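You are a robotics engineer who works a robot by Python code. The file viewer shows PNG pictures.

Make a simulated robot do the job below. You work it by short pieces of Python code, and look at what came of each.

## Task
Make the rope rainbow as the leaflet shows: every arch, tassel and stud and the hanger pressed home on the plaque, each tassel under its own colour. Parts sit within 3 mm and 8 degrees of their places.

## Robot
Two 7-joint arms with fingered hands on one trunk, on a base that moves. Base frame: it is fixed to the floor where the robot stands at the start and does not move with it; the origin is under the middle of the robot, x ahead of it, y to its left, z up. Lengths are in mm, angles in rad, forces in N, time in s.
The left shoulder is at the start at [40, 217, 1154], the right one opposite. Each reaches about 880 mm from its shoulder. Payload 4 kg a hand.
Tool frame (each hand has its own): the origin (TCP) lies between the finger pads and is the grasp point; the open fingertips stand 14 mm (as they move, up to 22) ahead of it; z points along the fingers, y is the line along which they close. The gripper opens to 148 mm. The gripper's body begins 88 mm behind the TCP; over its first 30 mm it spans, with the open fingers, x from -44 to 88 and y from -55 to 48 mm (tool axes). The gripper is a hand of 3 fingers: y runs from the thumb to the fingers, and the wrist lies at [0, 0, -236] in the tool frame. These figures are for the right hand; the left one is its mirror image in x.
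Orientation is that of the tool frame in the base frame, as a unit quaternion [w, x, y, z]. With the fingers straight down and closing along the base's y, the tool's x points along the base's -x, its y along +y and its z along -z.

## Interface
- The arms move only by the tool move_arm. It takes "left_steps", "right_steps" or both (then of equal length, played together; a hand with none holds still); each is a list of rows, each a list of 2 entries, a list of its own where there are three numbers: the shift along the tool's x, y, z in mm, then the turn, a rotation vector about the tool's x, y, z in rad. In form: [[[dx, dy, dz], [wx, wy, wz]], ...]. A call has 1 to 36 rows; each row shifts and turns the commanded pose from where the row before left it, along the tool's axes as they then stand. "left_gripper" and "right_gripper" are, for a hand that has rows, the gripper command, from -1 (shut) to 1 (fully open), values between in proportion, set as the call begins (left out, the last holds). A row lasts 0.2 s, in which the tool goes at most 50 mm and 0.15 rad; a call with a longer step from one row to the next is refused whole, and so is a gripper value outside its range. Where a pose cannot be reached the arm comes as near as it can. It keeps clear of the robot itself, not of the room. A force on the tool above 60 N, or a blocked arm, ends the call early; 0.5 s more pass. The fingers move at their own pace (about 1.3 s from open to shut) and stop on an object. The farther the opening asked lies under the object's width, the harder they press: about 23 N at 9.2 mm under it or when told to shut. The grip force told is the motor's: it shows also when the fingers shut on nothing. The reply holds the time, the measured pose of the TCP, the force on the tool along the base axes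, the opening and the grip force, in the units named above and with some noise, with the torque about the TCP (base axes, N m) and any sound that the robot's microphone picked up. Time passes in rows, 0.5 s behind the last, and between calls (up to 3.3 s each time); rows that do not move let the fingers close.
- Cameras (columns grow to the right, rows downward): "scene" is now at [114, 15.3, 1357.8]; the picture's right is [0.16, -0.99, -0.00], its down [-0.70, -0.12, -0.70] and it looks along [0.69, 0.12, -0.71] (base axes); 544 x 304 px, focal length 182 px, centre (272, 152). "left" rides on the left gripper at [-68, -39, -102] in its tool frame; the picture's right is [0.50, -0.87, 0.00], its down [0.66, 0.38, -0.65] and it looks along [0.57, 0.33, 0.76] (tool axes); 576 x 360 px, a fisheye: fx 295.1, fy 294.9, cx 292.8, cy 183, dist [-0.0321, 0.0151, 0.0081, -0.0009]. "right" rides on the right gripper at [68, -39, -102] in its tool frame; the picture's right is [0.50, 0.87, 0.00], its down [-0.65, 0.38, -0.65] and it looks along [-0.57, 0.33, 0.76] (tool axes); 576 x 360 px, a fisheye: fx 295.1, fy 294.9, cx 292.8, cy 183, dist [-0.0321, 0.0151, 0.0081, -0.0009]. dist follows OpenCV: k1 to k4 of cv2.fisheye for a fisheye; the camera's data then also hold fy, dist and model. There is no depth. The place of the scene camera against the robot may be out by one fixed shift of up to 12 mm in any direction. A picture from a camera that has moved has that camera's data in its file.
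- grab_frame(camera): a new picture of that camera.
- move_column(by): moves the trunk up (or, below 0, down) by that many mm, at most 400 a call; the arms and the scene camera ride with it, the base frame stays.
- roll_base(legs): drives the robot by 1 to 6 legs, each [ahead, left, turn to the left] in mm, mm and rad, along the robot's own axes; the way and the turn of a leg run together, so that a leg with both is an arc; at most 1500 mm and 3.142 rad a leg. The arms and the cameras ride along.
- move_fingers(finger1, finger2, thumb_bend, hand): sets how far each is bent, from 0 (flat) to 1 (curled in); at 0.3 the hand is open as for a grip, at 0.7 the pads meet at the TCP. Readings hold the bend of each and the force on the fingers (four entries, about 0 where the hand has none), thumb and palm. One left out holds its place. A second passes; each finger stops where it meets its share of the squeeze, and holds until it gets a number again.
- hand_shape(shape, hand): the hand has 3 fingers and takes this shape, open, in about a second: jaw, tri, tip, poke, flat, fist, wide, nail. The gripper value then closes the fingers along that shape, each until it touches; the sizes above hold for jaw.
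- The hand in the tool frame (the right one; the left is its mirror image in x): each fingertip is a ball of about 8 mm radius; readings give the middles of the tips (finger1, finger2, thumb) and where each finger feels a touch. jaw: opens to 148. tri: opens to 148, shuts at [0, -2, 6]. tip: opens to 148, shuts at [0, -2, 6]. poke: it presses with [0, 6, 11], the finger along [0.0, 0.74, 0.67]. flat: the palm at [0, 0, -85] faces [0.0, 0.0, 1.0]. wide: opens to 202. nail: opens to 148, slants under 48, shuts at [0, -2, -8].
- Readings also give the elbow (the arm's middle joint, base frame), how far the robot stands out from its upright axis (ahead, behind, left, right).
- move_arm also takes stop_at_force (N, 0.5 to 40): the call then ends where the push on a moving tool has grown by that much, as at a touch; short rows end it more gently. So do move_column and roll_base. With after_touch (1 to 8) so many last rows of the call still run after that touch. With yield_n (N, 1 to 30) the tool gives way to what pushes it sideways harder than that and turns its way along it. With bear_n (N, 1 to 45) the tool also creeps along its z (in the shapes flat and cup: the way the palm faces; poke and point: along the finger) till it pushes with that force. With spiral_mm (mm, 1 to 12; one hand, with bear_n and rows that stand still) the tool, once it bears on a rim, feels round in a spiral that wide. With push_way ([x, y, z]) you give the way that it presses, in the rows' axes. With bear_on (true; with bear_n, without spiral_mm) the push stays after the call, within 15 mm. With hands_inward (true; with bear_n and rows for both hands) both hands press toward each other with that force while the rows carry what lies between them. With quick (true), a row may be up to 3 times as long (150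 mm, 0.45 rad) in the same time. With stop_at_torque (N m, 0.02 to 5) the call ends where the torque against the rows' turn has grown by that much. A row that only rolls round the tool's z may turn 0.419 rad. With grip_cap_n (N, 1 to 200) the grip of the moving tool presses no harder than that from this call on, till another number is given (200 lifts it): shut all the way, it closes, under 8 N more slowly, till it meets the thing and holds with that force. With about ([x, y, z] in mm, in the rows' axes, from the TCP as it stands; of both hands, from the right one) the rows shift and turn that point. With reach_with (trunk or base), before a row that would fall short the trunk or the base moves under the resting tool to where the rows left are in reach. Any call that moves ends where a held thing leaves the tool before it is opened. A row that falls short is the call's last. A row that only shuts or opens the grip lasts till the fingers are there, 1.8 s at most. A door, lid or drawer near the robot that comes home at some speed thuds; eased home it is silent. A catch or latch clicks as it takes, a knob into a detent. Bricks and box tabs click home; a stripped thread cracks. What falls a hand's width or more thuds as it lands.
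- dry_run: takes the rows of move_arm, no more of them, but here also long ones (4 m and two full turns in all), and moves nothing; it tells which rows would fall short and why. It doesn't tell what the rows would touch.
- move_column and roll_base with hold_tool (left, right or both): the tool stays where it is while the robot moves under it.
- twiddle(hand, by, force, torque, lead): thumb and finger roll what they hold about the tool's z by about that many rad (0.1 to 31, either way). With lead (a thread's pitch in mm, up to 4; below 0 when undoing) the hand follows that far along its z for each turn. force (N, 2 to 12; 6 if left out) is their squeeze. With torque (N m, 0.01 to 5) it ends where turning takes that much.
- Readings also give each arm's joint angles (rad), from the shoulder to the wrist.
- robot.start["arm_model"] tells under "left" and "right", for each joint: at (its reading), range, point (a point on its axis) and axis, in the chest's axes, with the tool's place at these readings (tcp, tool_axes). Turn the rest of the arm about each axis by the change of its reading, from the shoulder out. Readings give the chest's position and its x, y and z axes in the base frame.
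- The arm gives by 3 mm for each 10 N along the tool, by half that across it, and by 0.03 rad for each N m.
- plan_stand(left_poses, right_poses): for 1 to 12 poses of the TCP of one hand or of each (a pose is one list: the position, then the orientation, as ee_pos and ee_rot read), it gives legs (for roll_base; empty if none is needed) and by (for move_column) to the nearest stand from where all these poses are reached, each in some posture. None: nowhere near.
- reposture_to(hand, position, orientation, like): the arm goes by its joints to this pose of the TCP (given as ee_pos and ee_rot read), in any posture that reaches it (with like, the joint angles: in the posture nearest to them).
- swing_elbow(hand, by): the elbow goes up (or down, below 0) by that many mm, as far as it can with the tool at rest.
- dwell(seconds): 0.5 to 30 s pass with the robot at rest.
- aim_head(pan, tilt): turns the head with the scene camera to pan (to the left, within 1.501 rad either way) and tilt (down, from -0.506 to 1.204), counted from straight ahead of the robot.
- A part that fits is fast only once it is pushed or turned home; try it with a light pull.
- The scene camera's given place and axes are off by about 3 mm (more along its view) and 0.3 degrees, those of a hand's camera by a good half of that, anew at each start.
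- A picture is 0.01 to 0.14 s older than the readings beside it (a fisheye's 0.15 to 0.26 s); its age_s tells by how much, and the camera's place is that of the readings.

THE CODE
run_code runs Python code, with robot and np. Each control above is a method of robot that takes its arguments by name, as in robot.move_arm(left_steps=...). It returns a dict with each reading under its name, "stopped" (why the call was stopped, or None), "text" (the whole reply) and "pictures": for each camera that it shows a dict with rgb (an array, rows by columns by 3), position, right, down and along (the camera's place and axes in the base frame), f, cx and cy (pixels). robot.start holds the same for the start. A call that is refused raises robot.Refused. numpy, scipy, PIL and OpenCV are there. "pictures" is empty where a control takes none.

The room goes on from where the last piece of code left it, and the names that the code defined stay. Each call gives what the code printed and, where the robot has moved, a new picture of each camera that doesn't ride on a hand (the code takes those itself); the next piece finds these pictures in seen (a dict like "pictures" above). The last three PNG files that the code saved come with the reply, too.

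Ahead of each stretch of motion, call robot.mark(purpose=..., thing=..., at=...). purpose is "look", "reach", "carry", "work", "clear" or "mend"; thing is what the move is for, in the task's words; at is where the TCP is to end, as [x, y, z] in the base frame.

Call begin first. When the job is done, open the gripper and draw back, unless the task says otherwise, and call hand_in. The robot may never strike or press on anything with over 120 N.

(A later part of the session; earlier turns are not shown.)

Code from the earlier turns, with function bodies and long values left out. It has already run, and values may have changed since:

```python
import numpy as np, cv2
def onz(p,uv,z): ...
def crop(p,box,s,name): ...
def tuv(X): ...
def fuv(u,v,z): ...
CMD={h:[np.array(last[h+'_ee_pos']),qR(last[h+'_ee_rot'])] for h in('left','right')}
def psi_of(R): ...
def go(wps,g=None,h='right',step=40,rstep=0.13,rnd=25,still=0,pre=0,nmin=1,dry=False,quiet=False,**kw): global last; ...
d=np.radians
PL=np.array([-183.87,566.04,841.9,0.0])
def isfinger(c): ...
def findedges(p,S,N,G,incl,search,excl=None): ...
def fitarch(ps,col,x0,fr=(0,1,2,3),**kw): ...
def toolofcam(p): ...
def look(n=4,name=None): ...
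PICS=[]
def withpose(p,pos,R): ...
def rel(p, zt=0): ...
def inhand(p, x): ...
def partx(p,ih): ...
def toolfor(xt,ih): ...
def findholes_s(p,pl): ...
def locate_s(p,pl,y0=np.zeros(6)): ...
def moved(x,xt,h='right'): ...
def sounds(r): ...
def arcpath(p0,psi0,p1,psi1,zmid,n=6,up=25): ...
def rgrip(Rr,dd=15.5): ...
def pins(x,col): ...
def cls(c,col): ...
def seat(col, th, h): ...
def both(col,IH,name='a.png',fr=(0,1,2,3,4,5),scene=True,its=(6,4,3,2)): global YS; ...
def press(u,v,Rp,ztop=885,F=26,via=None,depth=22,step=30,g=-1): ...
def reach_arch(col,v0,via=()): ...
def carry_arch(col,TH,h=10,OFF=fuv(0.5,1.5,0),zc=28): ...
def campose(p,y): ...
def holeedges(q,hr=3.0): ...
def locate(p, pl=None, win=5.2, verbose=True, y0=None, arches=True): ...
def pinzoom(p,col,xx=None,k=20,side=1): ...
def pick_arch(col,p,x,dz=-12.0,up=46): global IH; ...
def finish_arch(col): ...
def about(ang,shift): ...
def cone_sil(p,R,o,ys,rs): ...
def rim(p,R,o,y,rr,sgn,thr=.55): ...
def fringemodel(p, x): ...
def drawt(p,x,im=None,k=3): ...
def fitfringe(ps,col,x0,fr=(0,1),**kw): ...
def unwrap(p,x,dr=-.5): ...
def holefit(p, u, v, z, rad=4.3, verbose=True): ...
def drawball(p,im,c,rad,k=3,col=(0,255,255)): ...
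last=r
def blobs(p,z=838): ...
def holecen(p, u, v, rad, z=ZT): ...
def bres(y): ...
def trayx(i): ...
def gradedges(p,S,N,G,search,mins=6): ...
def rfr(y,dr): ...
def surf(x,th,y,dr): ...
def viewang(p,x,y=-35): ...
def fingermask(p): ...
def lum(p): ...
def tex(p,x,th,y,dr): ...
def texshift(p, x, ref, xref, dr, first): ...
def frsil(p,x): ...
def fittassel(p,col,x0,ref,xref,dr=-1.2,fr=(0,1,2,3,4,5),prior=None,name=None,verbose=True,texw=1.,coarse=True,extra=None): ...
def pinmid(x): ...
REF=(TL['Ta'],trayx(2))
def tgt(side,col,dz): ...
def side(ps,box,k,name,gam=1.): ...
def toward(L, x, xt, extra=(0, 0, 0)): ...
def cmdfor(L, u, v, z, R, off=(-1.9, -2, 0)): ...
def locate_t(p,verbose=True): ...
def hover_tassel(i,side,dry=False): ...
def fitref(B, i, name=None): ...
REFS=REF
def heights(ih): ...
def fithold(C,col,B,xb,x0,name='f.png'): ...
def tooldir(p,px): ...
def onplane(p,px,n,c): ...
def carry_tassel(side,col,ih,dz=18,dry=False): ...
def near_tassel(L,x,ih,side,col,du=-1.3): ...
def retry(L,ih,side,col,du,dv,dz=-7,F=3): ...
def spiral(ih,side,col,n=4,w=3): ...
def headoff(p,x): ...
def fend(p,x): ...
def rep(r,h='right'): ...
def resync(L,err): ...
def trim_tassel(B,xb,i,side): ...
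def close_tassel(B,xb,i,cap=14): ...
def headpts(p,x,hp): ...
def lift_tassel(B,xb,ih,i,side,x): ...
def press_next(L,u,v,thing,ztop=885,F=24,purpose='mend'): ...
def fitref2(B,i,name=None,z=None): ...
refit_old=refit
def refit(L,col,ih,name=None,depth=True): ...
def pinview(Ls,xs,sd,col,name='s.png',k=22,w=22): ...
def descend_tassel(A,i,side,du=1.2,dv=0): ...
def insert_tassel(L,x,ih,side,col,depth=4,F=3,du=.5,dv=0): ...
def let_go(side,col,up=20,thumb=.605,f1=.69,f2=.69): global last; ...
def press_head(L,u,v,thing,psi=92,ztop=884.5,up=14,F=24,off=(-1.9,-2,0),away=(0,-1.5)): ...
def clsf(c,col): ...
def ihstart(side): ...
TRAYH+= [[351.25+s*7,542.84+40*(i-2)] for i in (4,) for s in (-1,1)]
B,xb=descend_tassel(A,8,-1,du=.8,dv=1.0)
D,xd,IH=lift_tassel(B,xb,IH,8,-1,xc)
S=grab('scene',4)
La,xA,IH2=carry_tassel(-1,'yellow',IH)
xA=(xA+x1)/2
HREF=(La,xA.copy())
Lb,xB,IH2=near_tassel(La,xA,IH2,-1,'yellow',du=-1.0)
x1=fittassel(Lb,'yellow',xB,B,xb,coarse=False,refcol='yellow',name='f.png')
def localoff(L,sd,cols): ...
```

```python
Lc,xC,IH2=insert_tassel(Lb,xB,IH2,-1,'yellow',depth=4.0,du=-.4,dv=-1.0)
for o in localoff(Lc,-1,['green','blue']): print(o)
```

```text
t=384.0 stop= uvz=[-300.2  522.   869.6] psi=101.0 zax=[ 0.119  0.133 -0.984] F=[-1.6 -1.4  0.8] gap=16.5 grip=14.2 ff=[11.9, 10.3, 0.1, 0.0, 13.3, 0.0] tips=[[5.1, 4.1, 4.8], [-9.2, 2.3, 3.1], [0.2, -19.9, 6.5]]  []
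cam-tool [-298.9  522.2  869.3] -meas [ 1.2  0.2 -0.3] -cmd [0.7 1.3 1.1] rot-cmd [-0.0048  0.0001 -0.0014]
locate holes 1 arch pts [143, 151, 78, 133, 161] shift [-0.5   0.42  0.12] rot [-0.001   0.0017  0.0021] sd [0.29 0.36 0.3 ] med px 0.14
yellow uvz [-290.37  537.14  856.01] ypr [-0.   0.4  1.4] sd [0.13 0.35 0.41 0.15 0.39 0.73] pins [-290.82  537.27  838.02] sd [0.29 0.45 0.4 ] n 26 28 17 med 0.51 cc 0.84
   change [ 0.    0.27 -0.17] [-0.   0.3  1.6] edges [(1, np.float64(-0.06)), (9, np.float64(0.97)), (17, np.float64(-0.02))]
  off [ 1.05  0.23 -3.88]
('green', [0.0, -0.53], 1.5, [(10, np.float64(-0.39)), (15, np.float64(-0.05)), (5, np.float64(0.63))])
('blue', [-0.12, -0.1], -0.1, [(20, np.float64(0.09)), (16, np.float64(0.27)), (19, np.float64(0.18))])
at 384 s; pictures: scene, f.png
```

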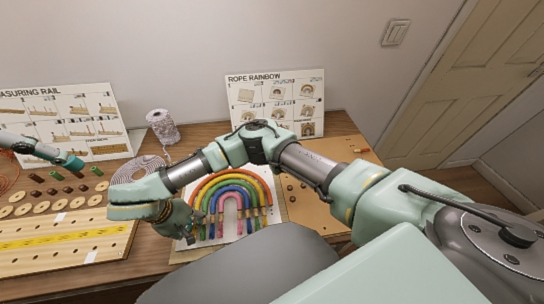

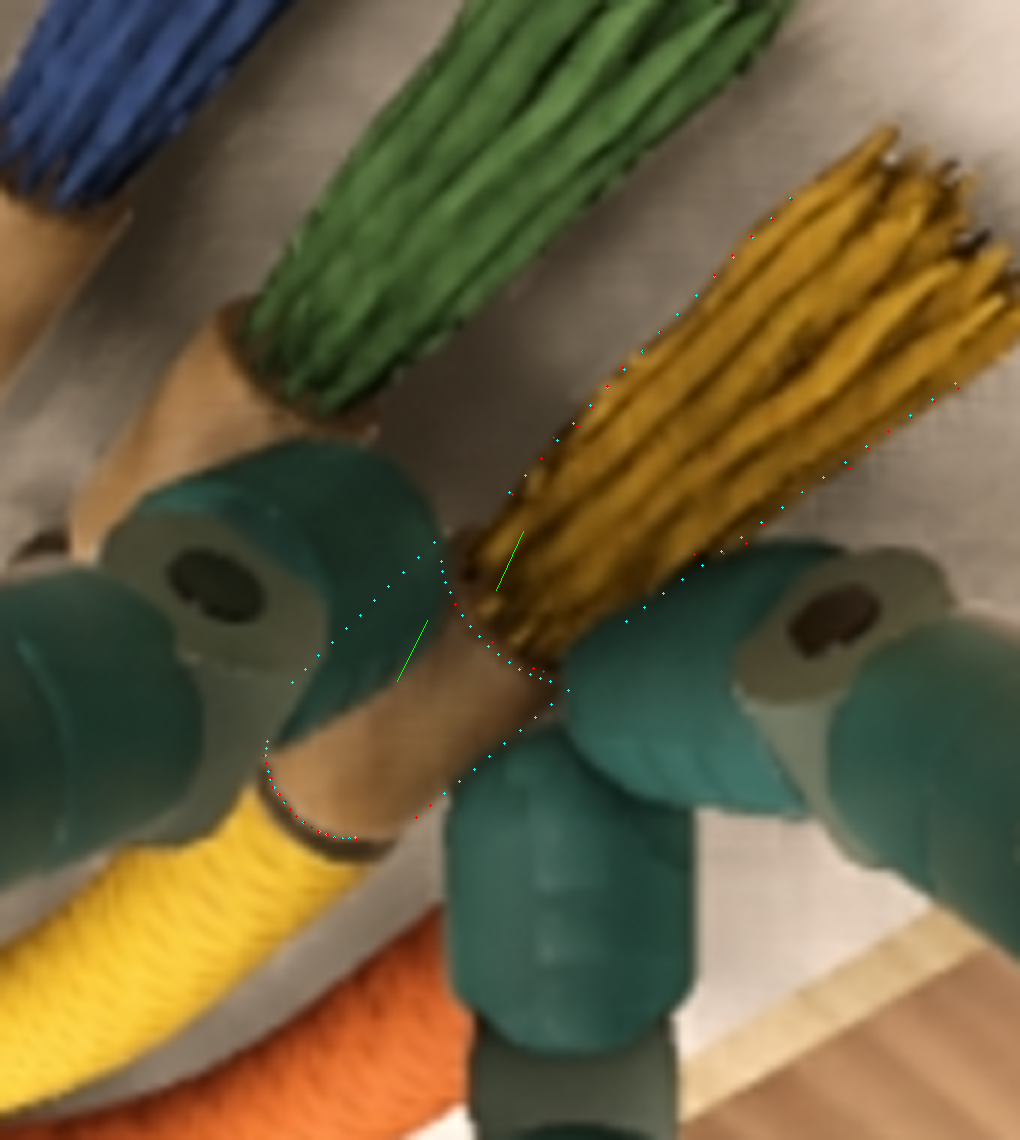

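```python
print((IH2[1].T@(np.array([-31,14,-3.8])+[-1.9,1.2,6]-IH2[0])).round(1))
let_go(-1,'yellow',thumb=.62,f1=.68,f2=.688)
Le=locate(look(6)); x=refit_old(Le,'yellow',inhand(Le,tgt(-1,'yellow',1.0)),'f.png',depth=False)
```

```text
[-31.   14.8  11.8]
t=385.4 stop= uvz=[-298.2  522.   868.4] psi=101.0 zax=[ 0.121  0.135 -0.983] F=[-0.1 -0.3  1.1] gap=14.8 grip=1.2 ff=[0.7, 0.0, 0.0, 0.0, 2.0, 0.1] tips=[[9.6, 8.1, 6.6], [-12.2, 4.7, 2.2], [0.3, -20.5, 6.6]]  []
cam-tool [-298.6  523.   869.4] -meas [-0.5  1.   1. ] -cmd [1.  2.  1.3] rot-cmd [-0.0047 -0.0024 -0.0022]
locate holes 1 arch pts [143, 152, 88, 138, 167] shift [0.24 0.08 0.26] rot [-0.001  0.003  0.002] sd [0.3  0.37 0.31] med px 0.1
yellow uvz [-291.19  536.46  850.9 ] ypr [2.5 0.  0. ] change [ 0.68 -0.58  0.  ] 2.48 edges [(11, np.float64(0.13)), (13, np.float64(0.07)), (3, np.float64(1.16))]
at 385 s; pictures: scene, f.png
```

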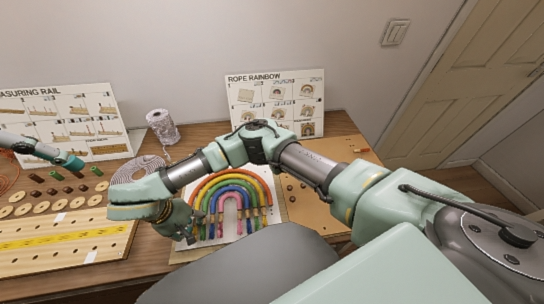

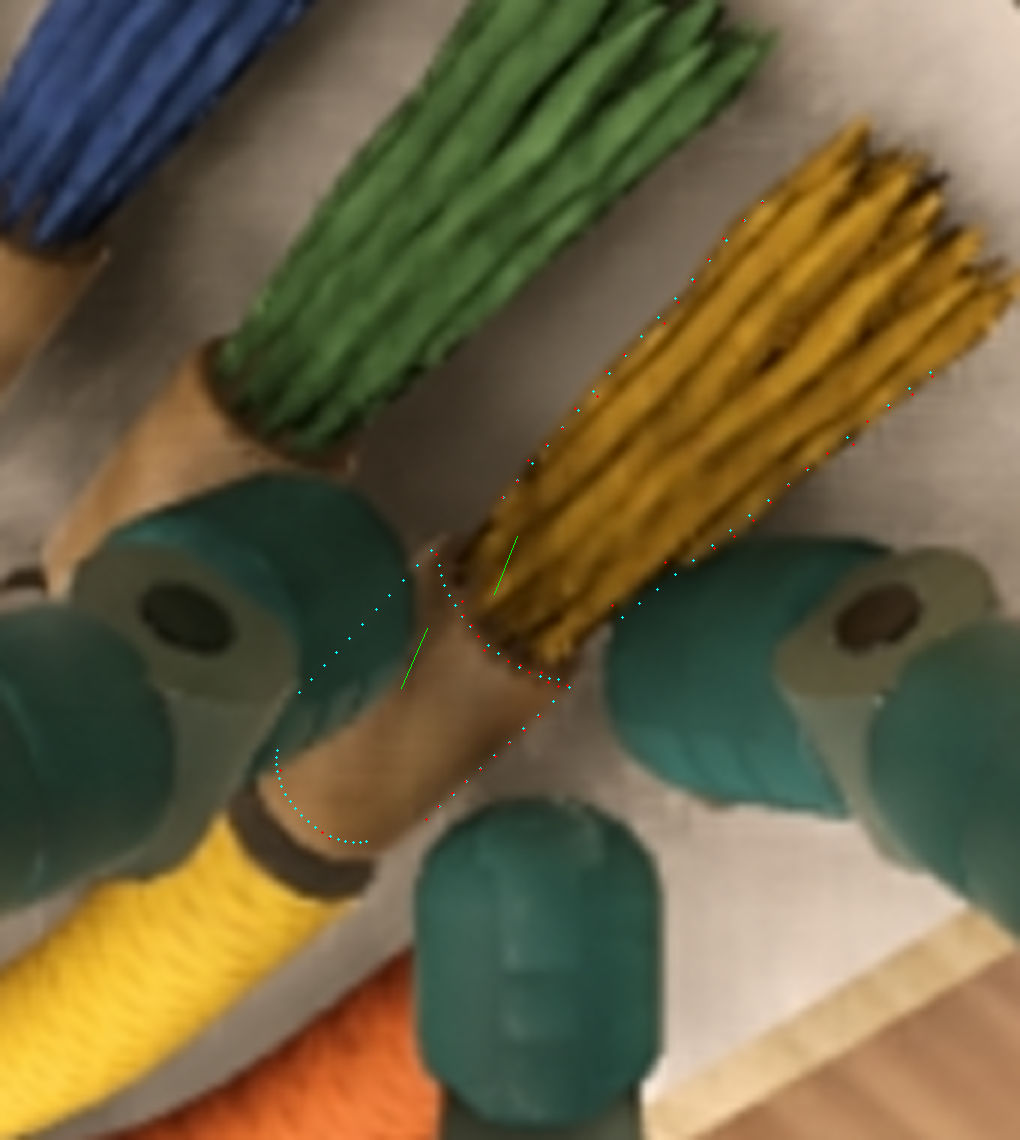

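```python
print(last['right_touch'],last['right_bend'])
x=fittassel(Le,'yellow',np.r_[xC[:2],854.,0,0,0],*HREF,coarse=True,refcol='yellow',prior=[20,20,4,.5,.1,.3]); print(heights(inhand(Le,x)))
r=robot.move_fingers(finger1=.668,finger2=.685,thumb_bend=.611,hand='right'); last=r; rep(r); print(last['right_touch'],last['right_bend'])
Le=locate(look(6)); x=refit_old(Le,'yellow',inhand(Le,tgt(-1,'yellow',1.0)),'f.png',depth=False)
```

```text
[[10.9, 1.2, 8.2], None, [0.2, -17.4, 12.2]] [0.67, 0.69, 0.64]
yellow uvz [-290.13  535.59  854.17] ypr [1.3 3.4 5.2] sd [0.14 0.33 0.4  0.15 0.48 0.75] pins [-291.8   536.62  836.28] sd [0.28 0.46 0.39] n 39 30 17 med 0.56 cc 0.82
[[-15.2, -19.8, 0.8], [-17.0, 1.9, 6.6], [10.5, -5.7, 7.5]]
t=386.8 stop= uvz=[-300.2  521.6  869.3] psi=101.0 zax=[ 0.119  0.135 -0.984] F=[-1.4  0.6  0.7] gap=19.3 grip=1.3 ff=[0.6, 0.0, 0.0, 0.0, 1.4, 0.0] tips=[[10.8, 8.8, 7.3], [-10.2, 6.7, 5.9], [-0.1, -23.5, 6.1]] SOUND ['heard: pop'] []
[[13.6, 2.6, 11.0], None, [5.0, -25.8, 13.8]] [0.66, 0.68, 0.61]
cam-tool [-299.9  522.9  869.3] -meas [ 0.2  1.3 -0. ] -cmd [-0.3  1.9  1.1] rot-cmd [-0.0043  0.0005  0.0003]
locate holes 1 arch pts [145, 160, 85, 128, 153] shift [0.26 0.02 1.  ] rot [-0.0009  0.0007  0.001 ] sd [0.29 0.32 0.29] med px 0.08
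yellow uvz [-291.13  535.46  850.9 ] ypr [0.4 0.  0. ] change [ 0.74 -1.58  0.  ] 0.37 edges [(11, np.float64(-0.1)), (15, np.float64(0.23)), (14, np.float64(0.13))]
at 387 s; pictures: scene, f.png
```

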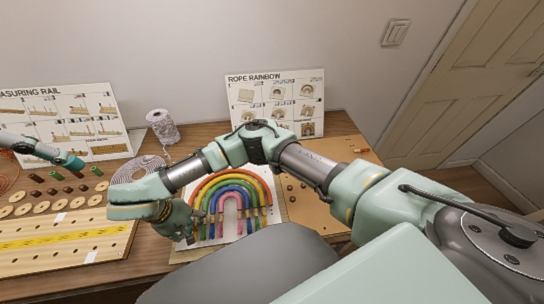

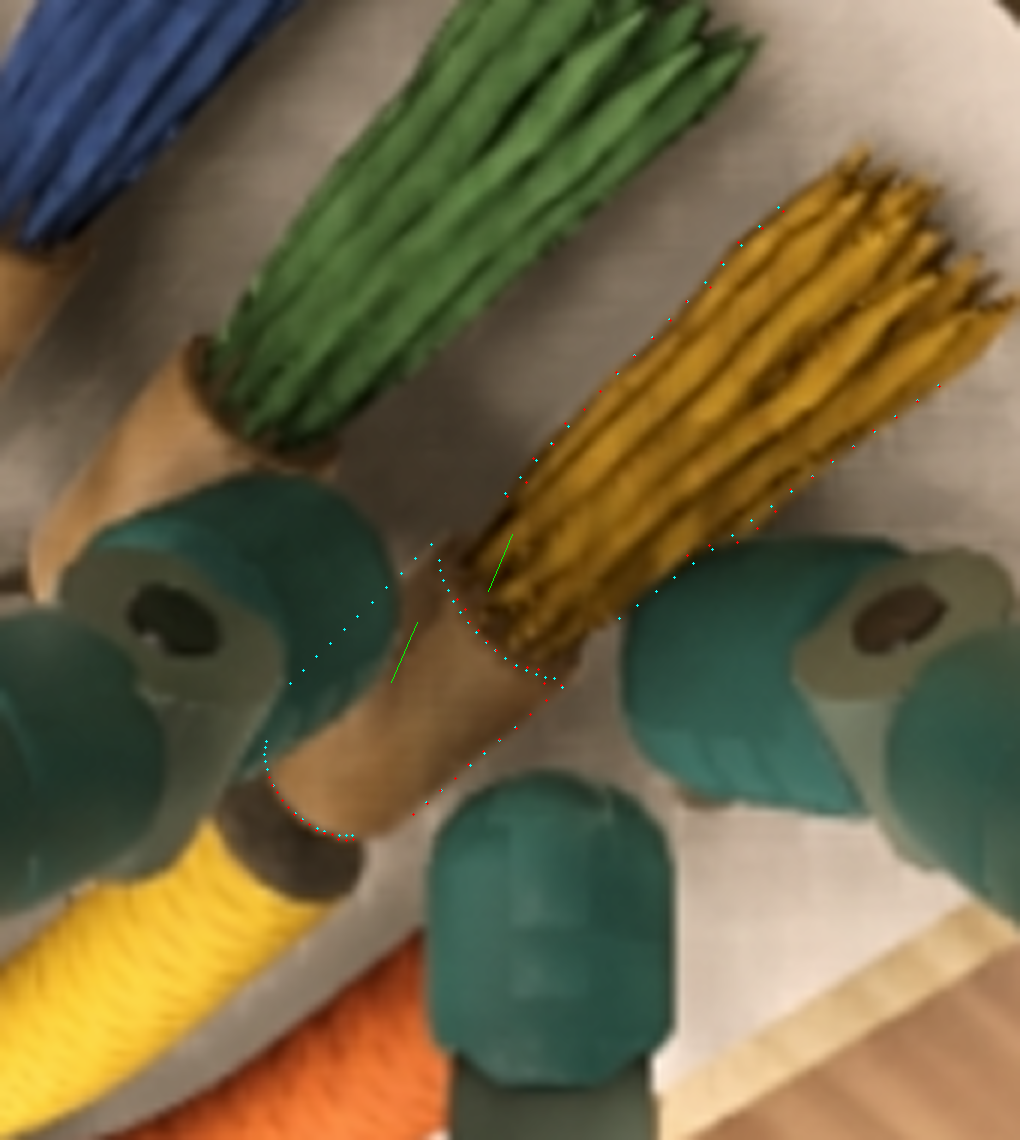

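```python
r=press_head(Le,PL[0]-108+.2,PL[1]-29,'yellow tassel',psi=94,up=14,away=(-.7,0))
Lf=locate(look(6)); 
r=press_next(Lf,PL[0]-82+.2,PL[1]-29,'green tassel')
```

```text
pressed at [-292.8  534.5  876. ] F [-0.7  0.2  1.3] True [] ['heard: snap'] t 390.4
cam-tool [-292.6  536.7  875.5] -meas [ 0.2  2.2 -0.5] -cmd [ 0.2  2.2 -0.5] rot-cmd [ 0.0009  0.0044 -0.003 ]
locate holes 1 arch pts [143, 183, 105, 92, 137] shift [-0.99 -0.79  1.46] rot [-0.0004  0.001   0.0031] sd [0.27 0.34 0.28] med px 0.11
pressed at [-266.8  532.9  876.8] F [-0.1 -1.4  3.8] True [] ['heard: snap'] t 394.0
at 394 s; pictures: scene
```

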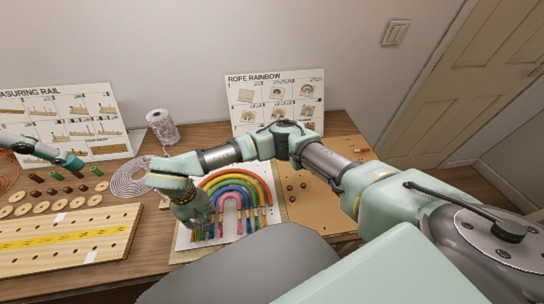

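```python
TRAYH+= [[351.25+s*7,542.84+40*(i-2)] for i in (8,) for s in (-1,1)]
r=hover_tassel(1,1)
A=locate_t(look(6,'a.png'))
x=fitref(A,1,'f.png'); print((x-trayx(1))[:3].round(2)); x=fitref2(A,1)
x=fittassel(A,'orange',x,*REFS,coarse=True)
```

```text
t=399.0 stop= uvz=[360.6 498.9 886. ] psi=180.1 zax=[-0.005 -0.166 -0.986] F=[-0.3 -0.1 -0.7] gap=34.5 grip=0.1 ff=[0.0, 0.0, 0.0, 0.0, 0.0, 0.0] tips=[[22.0, 12.1, 6.7], [-21.6, 12.6, 6.2], [-0.3, -25.4, 6.3]]  []
cam-tool [360.1 498.3 884.1] -meas [-0.5 -0.6 -1.9] -cmd [ 0.8 -0.7 -2.2] rot-cmd [-0.0097  0.0073  0.0006]
tray holes 14 shift [0.29 0.91 1.29] sd [0.13 0.08 0.13] rms px 0.06
orange uvz [351.49 503.08 846.8 ] ypr [89.3  0.   0. ] sd [0.23 0.19 0.37 0.18 0.   0.  ] pins [351.49 503.08 828.8 ] sd [0.23 0.19 0.37] n 42 34 0 med 0.47 cc None
[0.24 0.24 0.17]
orange uvz [351.39 503.   846.63] ypr [89.3  0.   0. ] sd [0.06 0.09 0.   0.18 0.   0.  ] pins [351.39 503.   828.63] sd [0.06 0.09 0.  ] n 42 34 0 med 0.49 cc None
orange uvz [352.97 503.72 848.81] ypr [90.5 -1.9 -4.7] sd [0.36 0.24 0.53 0.25 0.51 0.9 ] pins [353.55 505.2  830.88] sd [0.49 0.43 0.54] n 40 34 18 med 0.62 cc 0.85
at 399 s; pictures: scene, a.png, f.png
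```

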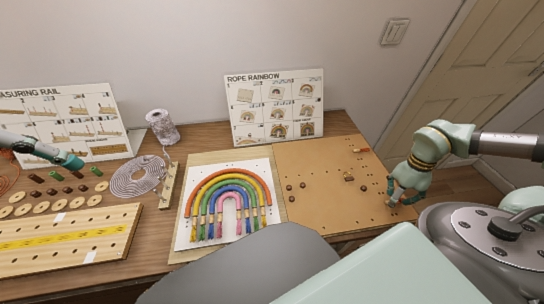

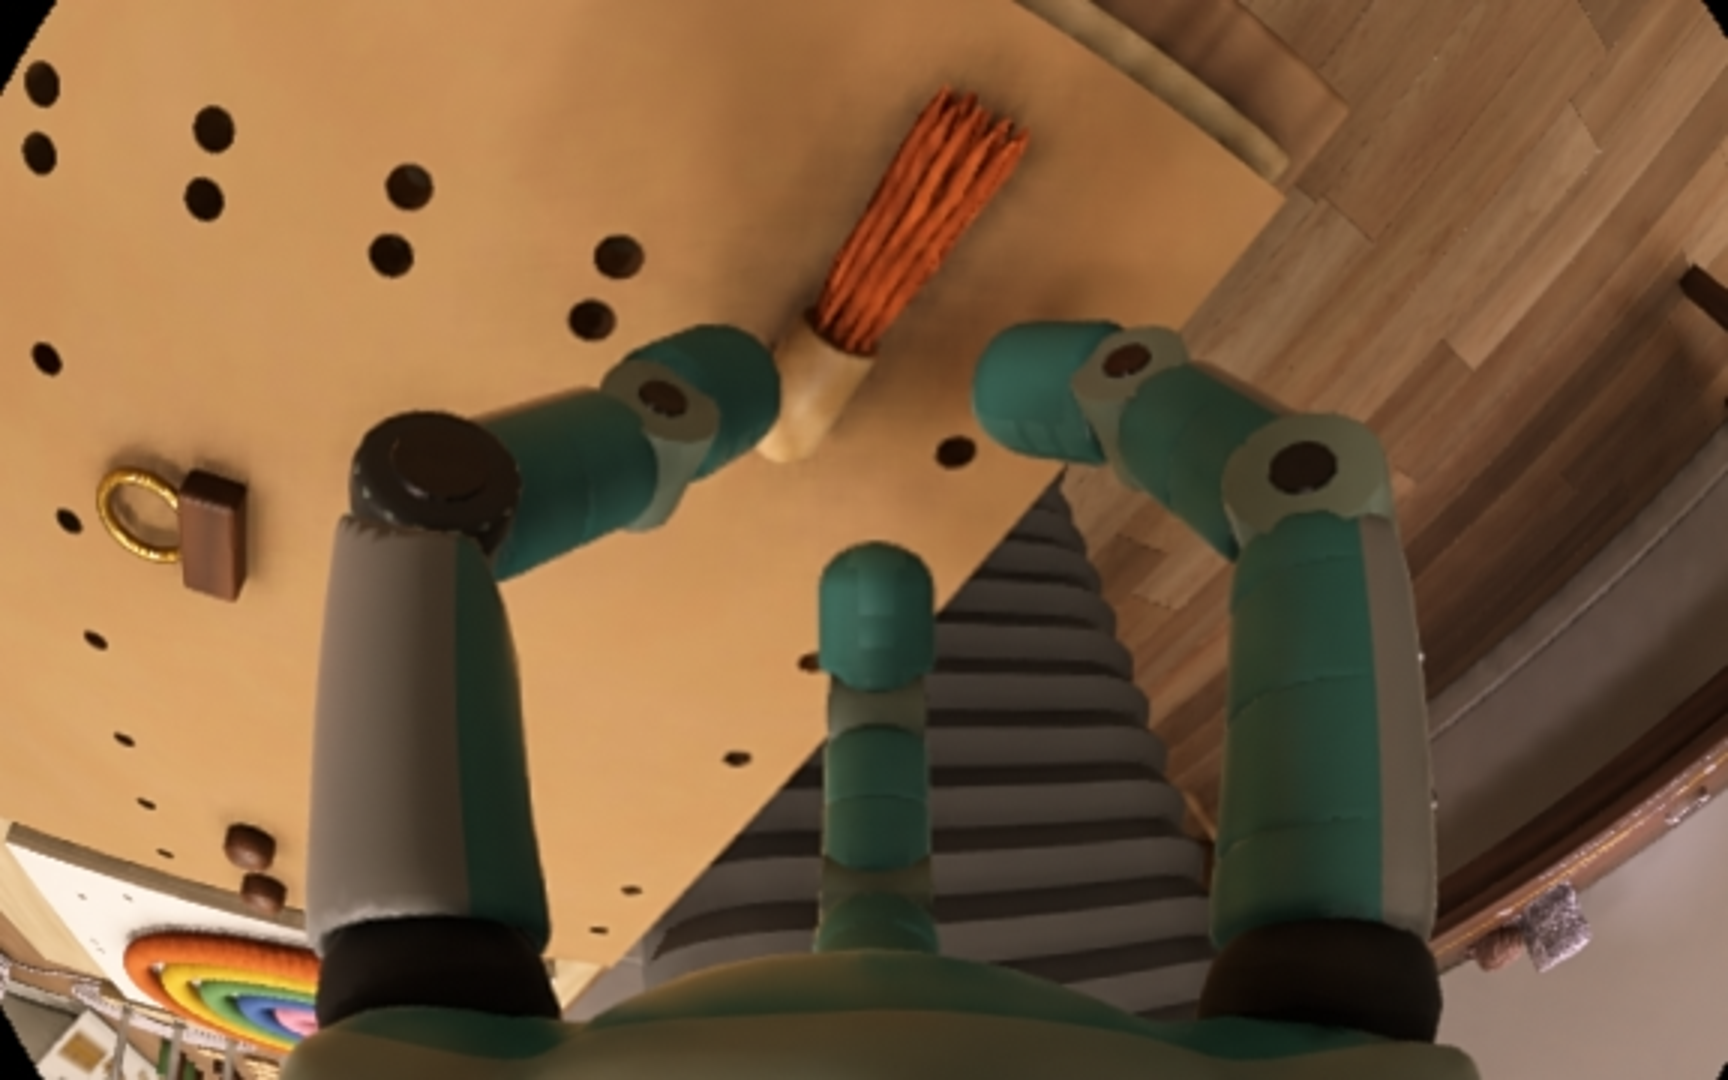

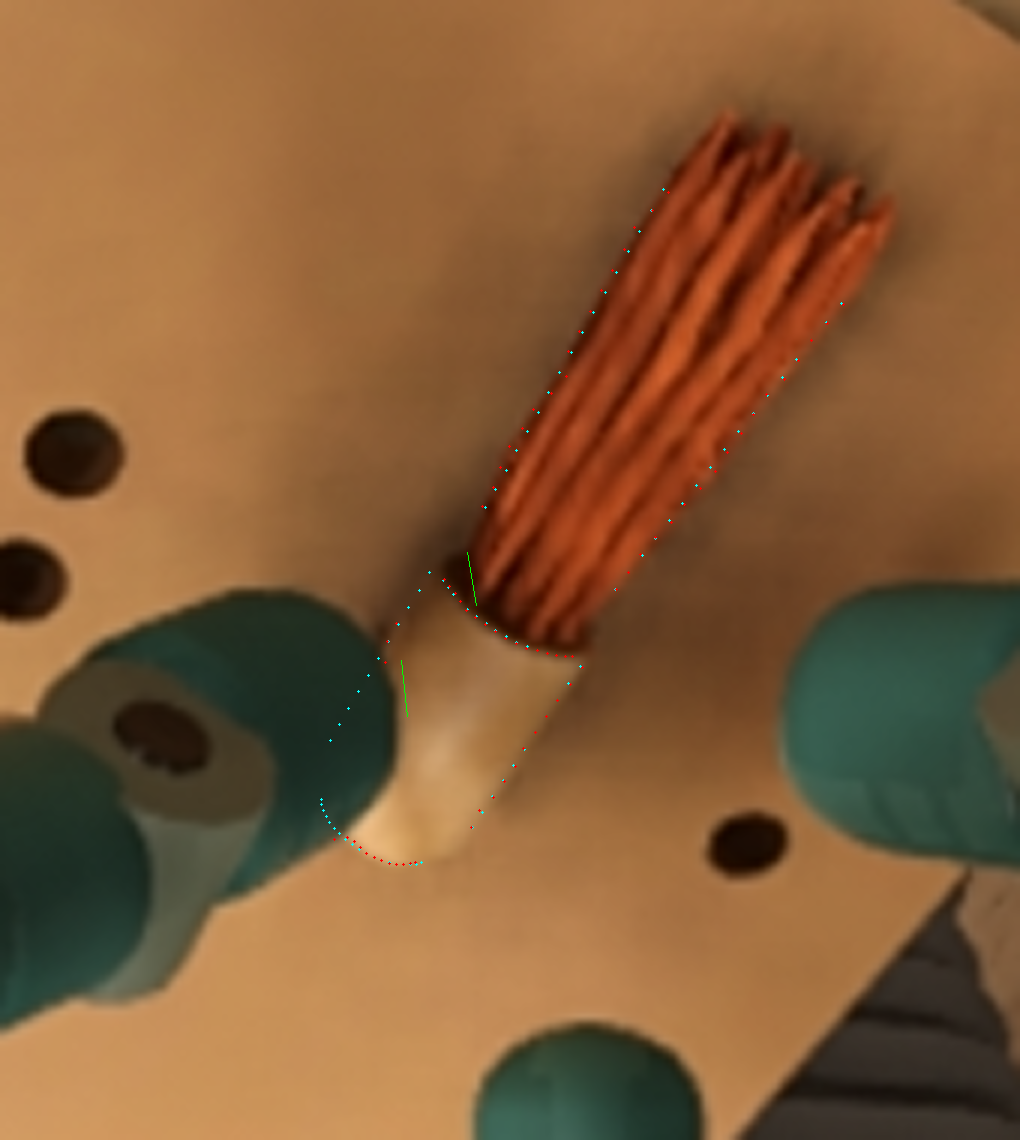

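```python
B,xb=descend_tassel(A,1,1,du=1.0,dv=.9)
e=inhand(B,xb)[0]-ihstart(1)[0]
if abs(e[0])<1.3 and abs(e[1])<1.1 and e[2]<1.2 and not last['stopped']: C,xc,IH=close_tassel(B,xb,1)
```

```text
t=400.8 stop= uvz=[359.2 498.5 862. ] psi=179.9 zax=[ 0.003 -0.153 -0.988] F=[ 0.3 -0.2  0.9] gap=34.7 grip=0.0 ff=[0.0, 0.1, 0.0, 0.1, 0.8, 0.1] tips=[[22.0, 12.1, 6.7], [-21.6, 12.6, 6.2], [-0.3, -25.4, 6.3]]  []
cam-tool [358.9 499.3 862.1] -meas [-0.3  0.8  0.1] -cmd [ 0.7  0.2 -1.1] rot-cmd [-0.0067  0.0041  0.0002]
tray holes 11 shift [-0.69  0.6  -0.37] sd [0.12 0.08 0.11] rms px 0.08
orange uvz [351.35 502.71 846.63] ypr [89.8  0.   0. ] sd [0.06 0.07 0.   0.15 0.   0.  ] pins [351.35 502.71 828.63] sd [0.06 0.07 0.  ] n 51 34 0 med 0.55 cc None
in hand [-6.8  -5.15 14.58] want [-7.  -6.8 14.8]
at 401 s; pictures: scene, f.png
```

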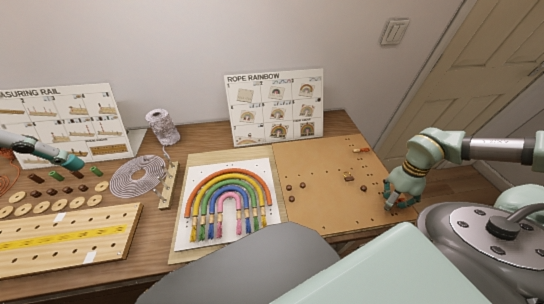

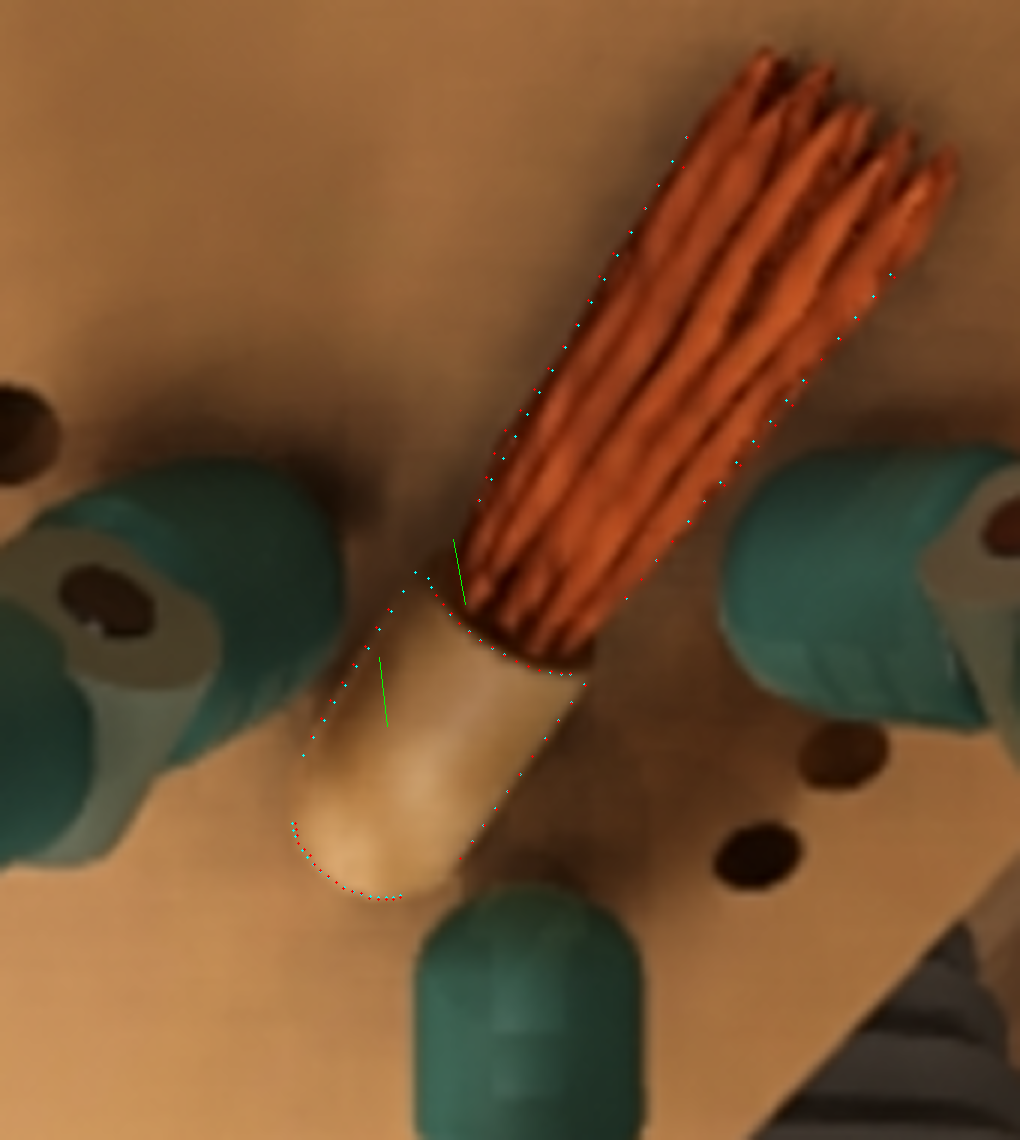

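```python
c,Rc=CMD['right']
r=go([(c+fuv(0,-2.1,.4),Rc)],step=3,stop_at_force=4,still=1,quiet=True)
if r['stopped']: CMD['right'][1]=Rc; rep(r)
B=locate_t(look(8)); xb=fitref2(B,1); print('in hand',inhand(B,xb)[0].round(2))
if abs(inhand(B,xb)[0][1]+6.7)<1.1 and inhand(B,xb)[0][2]<16.2: C,xc,IH=close_tassel(B,xb,1)
```

```text
cam-tool [358.3 497.8 861.2] -meas [ 0.4  1.6 -1. ] -cmd [ 0.1  0.8 -2.3] rot-cmd [-0.0045  0.0054 -0.0002]
tray holes 10 shift [-0.34  1.74  0.41] sd [0.13 0.08 0.12] rms px 0.08
orange uvz [351.4  502.74 846.63] ypr [89.6  0.   0. ] sd [0.05 0.07 0.   0.14 0.   0.  ] pins [351.4  502.74 828.63] sd [0.05 0.07 0.  ] n 52 34 0 med 0.52 cc None
in hand [-6.62 -5.72 14.47]
t=403.4 stop= uvz=[358.9 496.9 861.1] psi=179.8 zax=[ 0.004 -0.155 -0.988] F=[ 0.5 -0.2  1.8] gap=14.1 grip=14.1 ff=[11.5, 9.6, 0.1, 0.0, 14.4, 0.0] tips=[[6.7, 6.0, 6.4], [-5.0, 5.8, 4.0], [0.3, -20.8, 6.8]]  []
[[3.5, 1.9, 7.9], [-3.4, 1.7, 7.3], [0.4, -15.1, 7.6]] [0.7, 0.71, 0.63]
cam-tool [359.3 497.3 861.7] -meas [0.4 0.4 0.6] -cmd [ 1.   0.2 -1.8] rot-cmd [-0.0071  0.0061  0.0016]
tray holes 10 shift [-1.2   0.63 -0.09] sd [0.12 0.08 0.16] rms px 0.1
coarse roll [ 0.89 -1.5 ]
orange uvz [349.45 503.31 845.91] ypr [84.7 -0.3 -1.9] sd [0.27 0.16 0.35 0.25 0.39 0.78] pins [349.59 503.88 827.92] sd [0.37 0.29 0.35] n 30 28 18 med 0.56 cc 0.89
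in hand [-8.6  -7.74 14.71] tips [[-13.0, -14.7, 5.0], [-13.4, -3.0, 7.3], [12.6, -5.9, -0.4]]
at 403 s; pictures: scene, f.png
```

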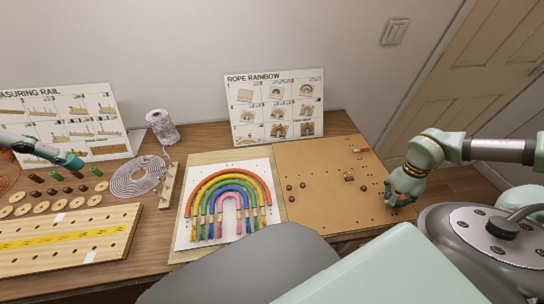

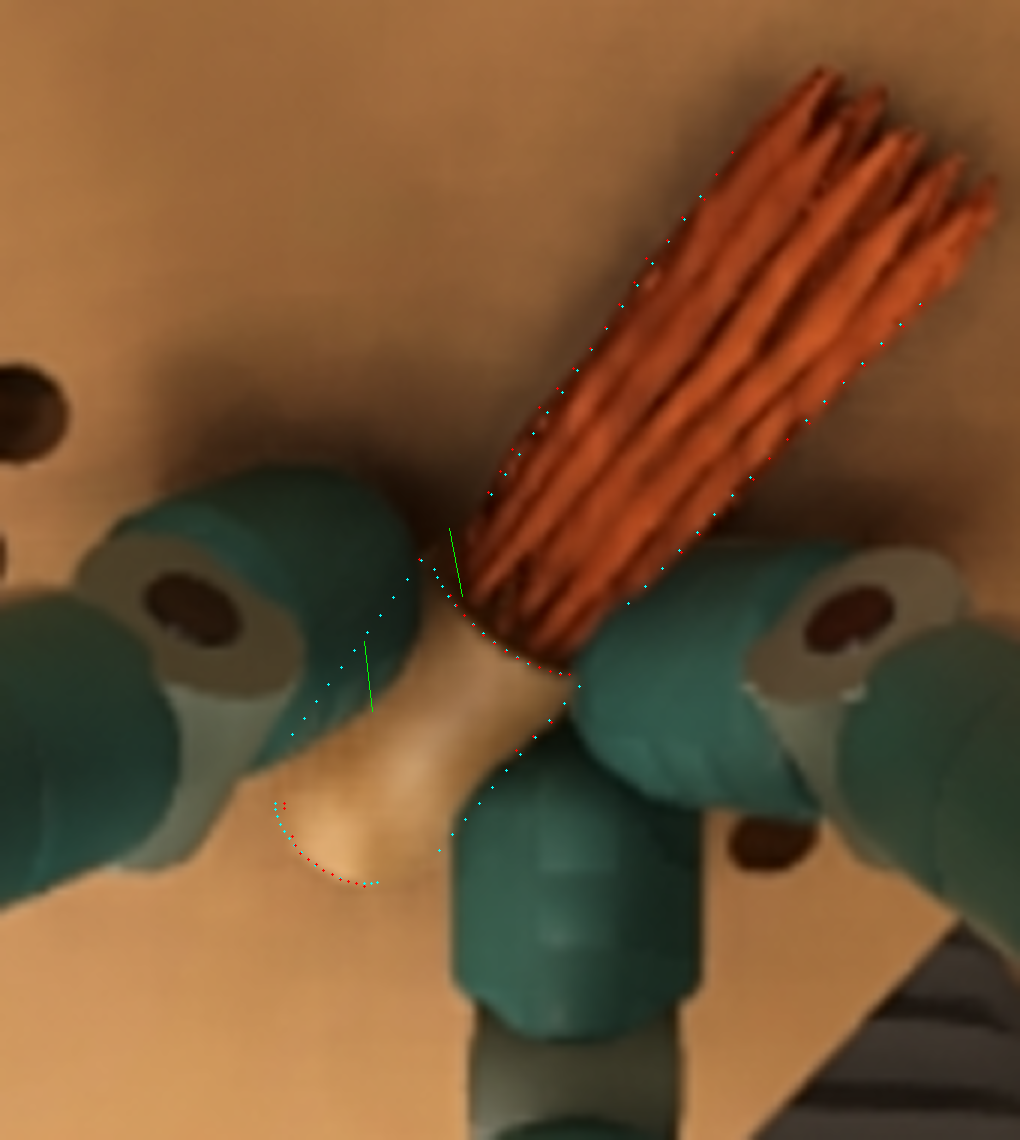

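```python
IH0=IH
D,xd,IH=lift_tassel(B,xb,IH,1,1,xc)
P,R=toolfor(tgt(1,'orange',4),IH); print(tuv(P),tuv(R[:,2]).round(3),np.degrees(psi_of(R)))
carry_tassel(1,'orange',IH,dry=True)
if not last['stopped'] and np.linalg.norm(IH[0]-IH0[0])<2.2 and last['right_grip_force']>12:
    HREF=(B,xb.copy())
    La,xA,IH2=carry_tassel(1,'orange',IH)
    print(IH2[0].round(2),IH[0].round(2),heights(IH2)); x1=fittassel(La,'orange',xA,D,xd,coarse=True,refcol='orange'); print(tgt(1,'orange',10))
    pinview([D,La],[xd,xA],1,'orange'); print(localoff(La,1,['yellow','green']))
```

```text
t=405.1 stop= uvz=[359.3 496.5 876.2] psi=179.8 zax=[ 0.004 -0.155 -0.988] F=[ 0.2  0.4 -0.1] gap=13.5 grip=13.5 ff=[11.5, 9.6, 0.0, 0.0, 16.4, 0.0] tips=[[7.3, 4.2, 6.4], [-5.7, 4.4, 4.9], [-0.1, -21.4, 6.2]]  []
[[4.8, -0.2, 7.1], [-3.1, 1.2, 7.5], [0.2, -15.9, 6.7]]
cam-tool [359.5 495.7 876.3] -meas [ 0.2 -0.8  0.1] -cmd [ 0.2 -0.7 -2.3] rot-cmd [-0.0073  0.0067 -0.0004]
tray holes 12 shift [-0.34  0.78  0.3 ] sd [0.12 0.07 0.16] rms px 0.06
coarse roll [ 0.88 -1.5 ]
orange uvz [351.11 502.59 860.96] ypr [85.  -1.  -2.7] sd [0.32 0.19 0.41 0.22 0.41 0.77] pins [351.5  503.4  842.98] sd [0.42 0.3  0.41] n 27 22 18 med 0.4 cc 0.86
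in hand [-8.1  -8.61 14.52] tips [[-12.1, -14.7, 4.6], [-13.1, -1.7, 6.4], [12.3, -5.1, -0.1]]
[-54.68016994 528.18413989 869.68127057] [-0.2    0.003 -0.98 ] 95.13377010797285
15 every row is in reach
right fingertips at the last pose, as now bent (base frame): [[476.0, 214.0, 878.0], [487.0, 218.0, 879.0], [492.0, 194.0, 873.0]]
t=409.5 stop= uvz=[-53.  524.7 883.3] psi=95.1 zax=[-0.205 -0.003 -0.979] F=[-0.4  0.2  0. ] gap=14.0 grip=13.7 ff=[11.6, 9.1, 0.0, 0.0, 16.5, 0.1] tips=[[5.6, 3.9, 5.5], [-5.9, 4.1, 5.3], [-0.1, -21.4, 6.2]]  []
cam-tool [-52.2 526.4 883.7] -meas [0.7 1.8 0.4] -cmd [ 1.9 -0.2 -1. ] rot-cmd [-0.0032  0.0041  0.    ]
locate holes 1 arch pts [94, 118, 100, 181, 235] shift [-0.25  1.   -0.71] rot [0.0005 0.0023 0.002 ] sd [0.53 0.36 0.52] med px 0.16
orange uvz [-48.39 537.06 866.34] ypr [-0.3  0.  -4.4] sd [0.26 0.37 0.47 0.26 0.42 0.91] pins [-47.01 537.06 848.39] sd [0.32 0.48 0.47] n 30 31 15 med 0.46 cc 0.76
   change [-0.26  0.88 -1.02] [-0.4  0.2 -4.8] edges [(0, None), (11, np.float64(0.06)), (19, np.float64(-0.03))]
[-8.98 -8.65 15.57] [-8.1  -8.61 14.52] [[-10.8, -13.9, 7.4], [-12.0, -2.5, 8.0], [12.6, -5.8, -0.2]]
orange uvz [-48.34 536.98 866.43] ypr [-0.3 -0.1 -3.5] sd [0.25 0.36 0.46 0.25 0.39 0.74] pins [-47.23 536.95 848.47] sd [0.31 0.45 0.45] n 30 31 14 med 0.33 cc 0.79
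[-49.87 537.04 859.9    0.     0.     0.  ]
[('yellow', [2.37, -6.98], -7.2, [(5, np.float64(0.59)), (5, np.float64(0.4)), (3, np.float64(1.05))]), ('green', [0.07, 0.16], -0.3, [(4, np.float64(0.13)), (0, None), (13, np.float64(-0.0))])]
at 409 s; pictures: scene, f.png, s.png
```

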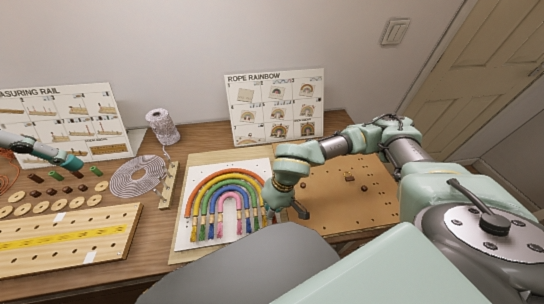

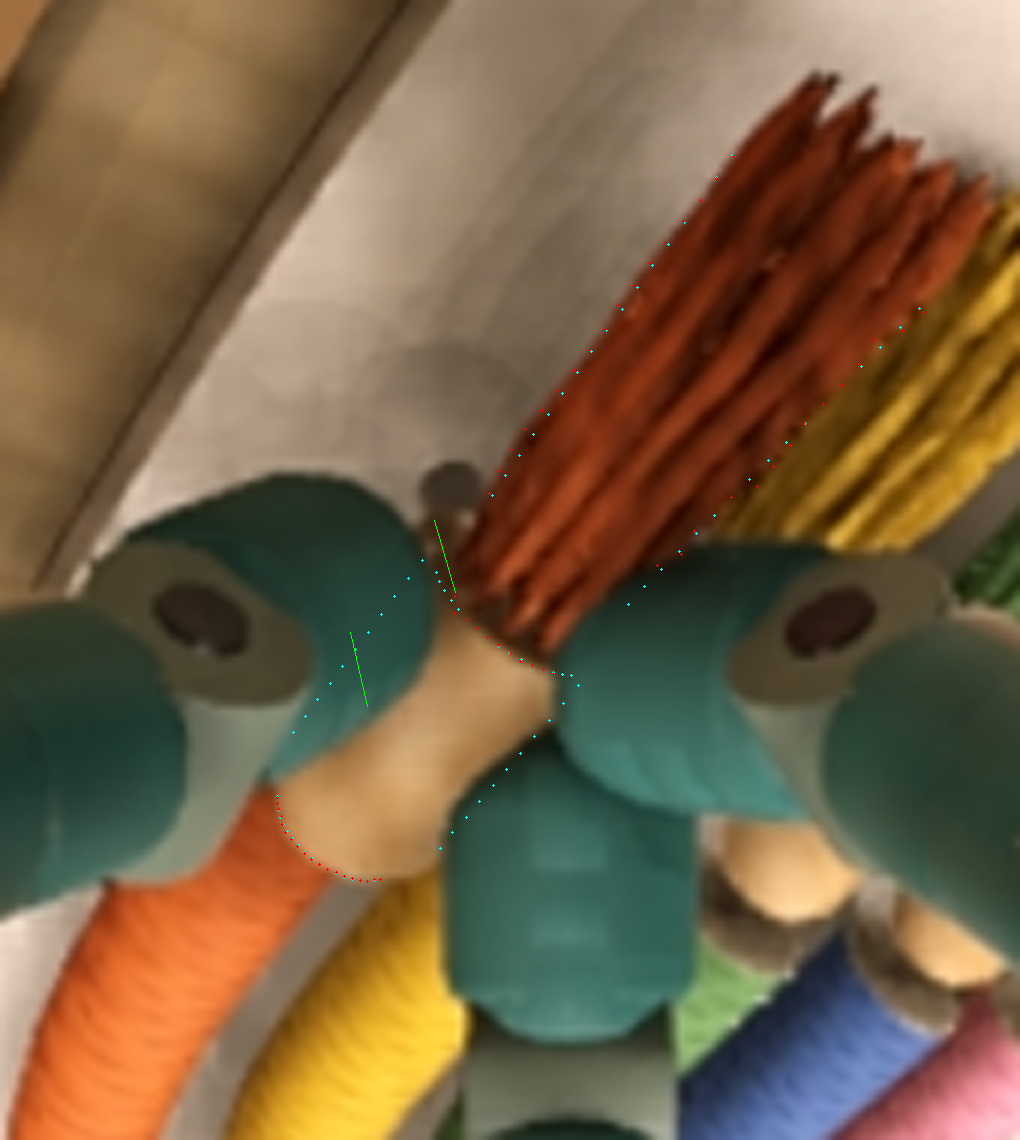

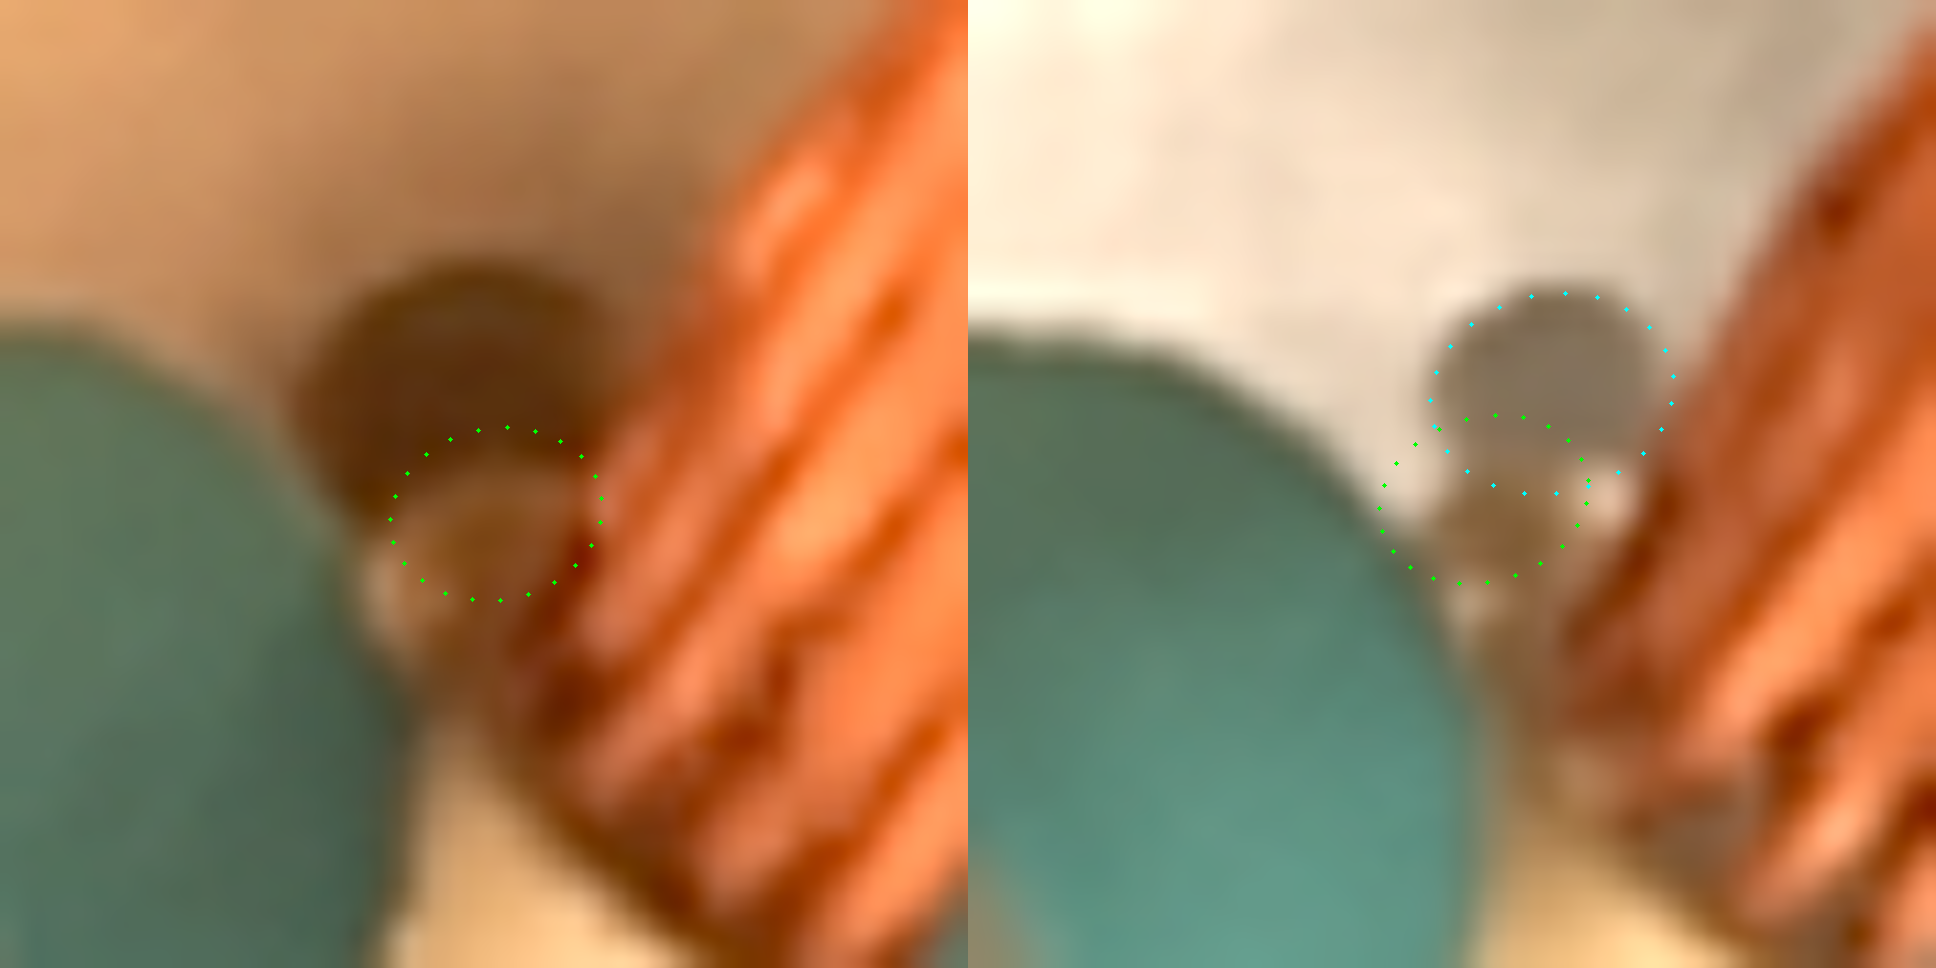

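```python
xA=x1.copy(); xA[5]=d(-3.2); HREF=(La,xA.copy()); IH2=inhand(La,xA)
Lb,xB,IH2=near_tassel(La,xA,IH2,1,'orange',du=.3); pinview([Lb],[xB],1,'orange'); print(localoff(Lb,1,['green']))
```

```text
t=410.5 stop= uvz=[-54.3 526.4 879.6] psi=95.3 zax=[-0.252 -0.006 -0.968] F=[ 0.8 -0.9 -0.1] gap=14.0 grip=14.1 ff=[11.4, 9.5, 0.1, 0.1, 16.3, 0.1] tips=[[5.6, 3.9, 5.5], [-5.9, 4.1, 5.3], [-0.1, -21.4, 6.2]]  []
cam-tool [-52.9 526.9 880.4] -meas [1.4 0.5 0.8] -cmd [ 1.5  0.2 -0.5] rot-cmd [-0.0088 -0.0019 -0.0059]
locate holes 1 arch pts [78, 110, 106, 185, 242] shift [ 0.9   0.66 -0.93] rot [0.001  0.0023 0.0008] sd [0.47 0.34 0.53] med px 0.05
orange uvz [-48.51 537.15 862.71] ypr [-0.5 -0.1 -1.2] sd [0.16 0.2  0.26 0.21 0.32 0.65] pins [-48.13 537.1  844.72] sd [0.25 0.29 0.25] n 28 30 18 med 0.23 cc 0.92
   change [ 0.04 -0.    0.  ] [-0.1  0.1 -0.8] edges [(1, np.float64(-0.5)), (9, np.float64(0.01)), (18, np.float64(-0.02))]
  off [1.74 0.06 2.82]
[('green', [-0.23, 0.44], -0.4, [(5, np.float64(0.4)), (0, None), (13, np.float64(-0.04))])]
at 410 s; pictures: scene, s.png
```

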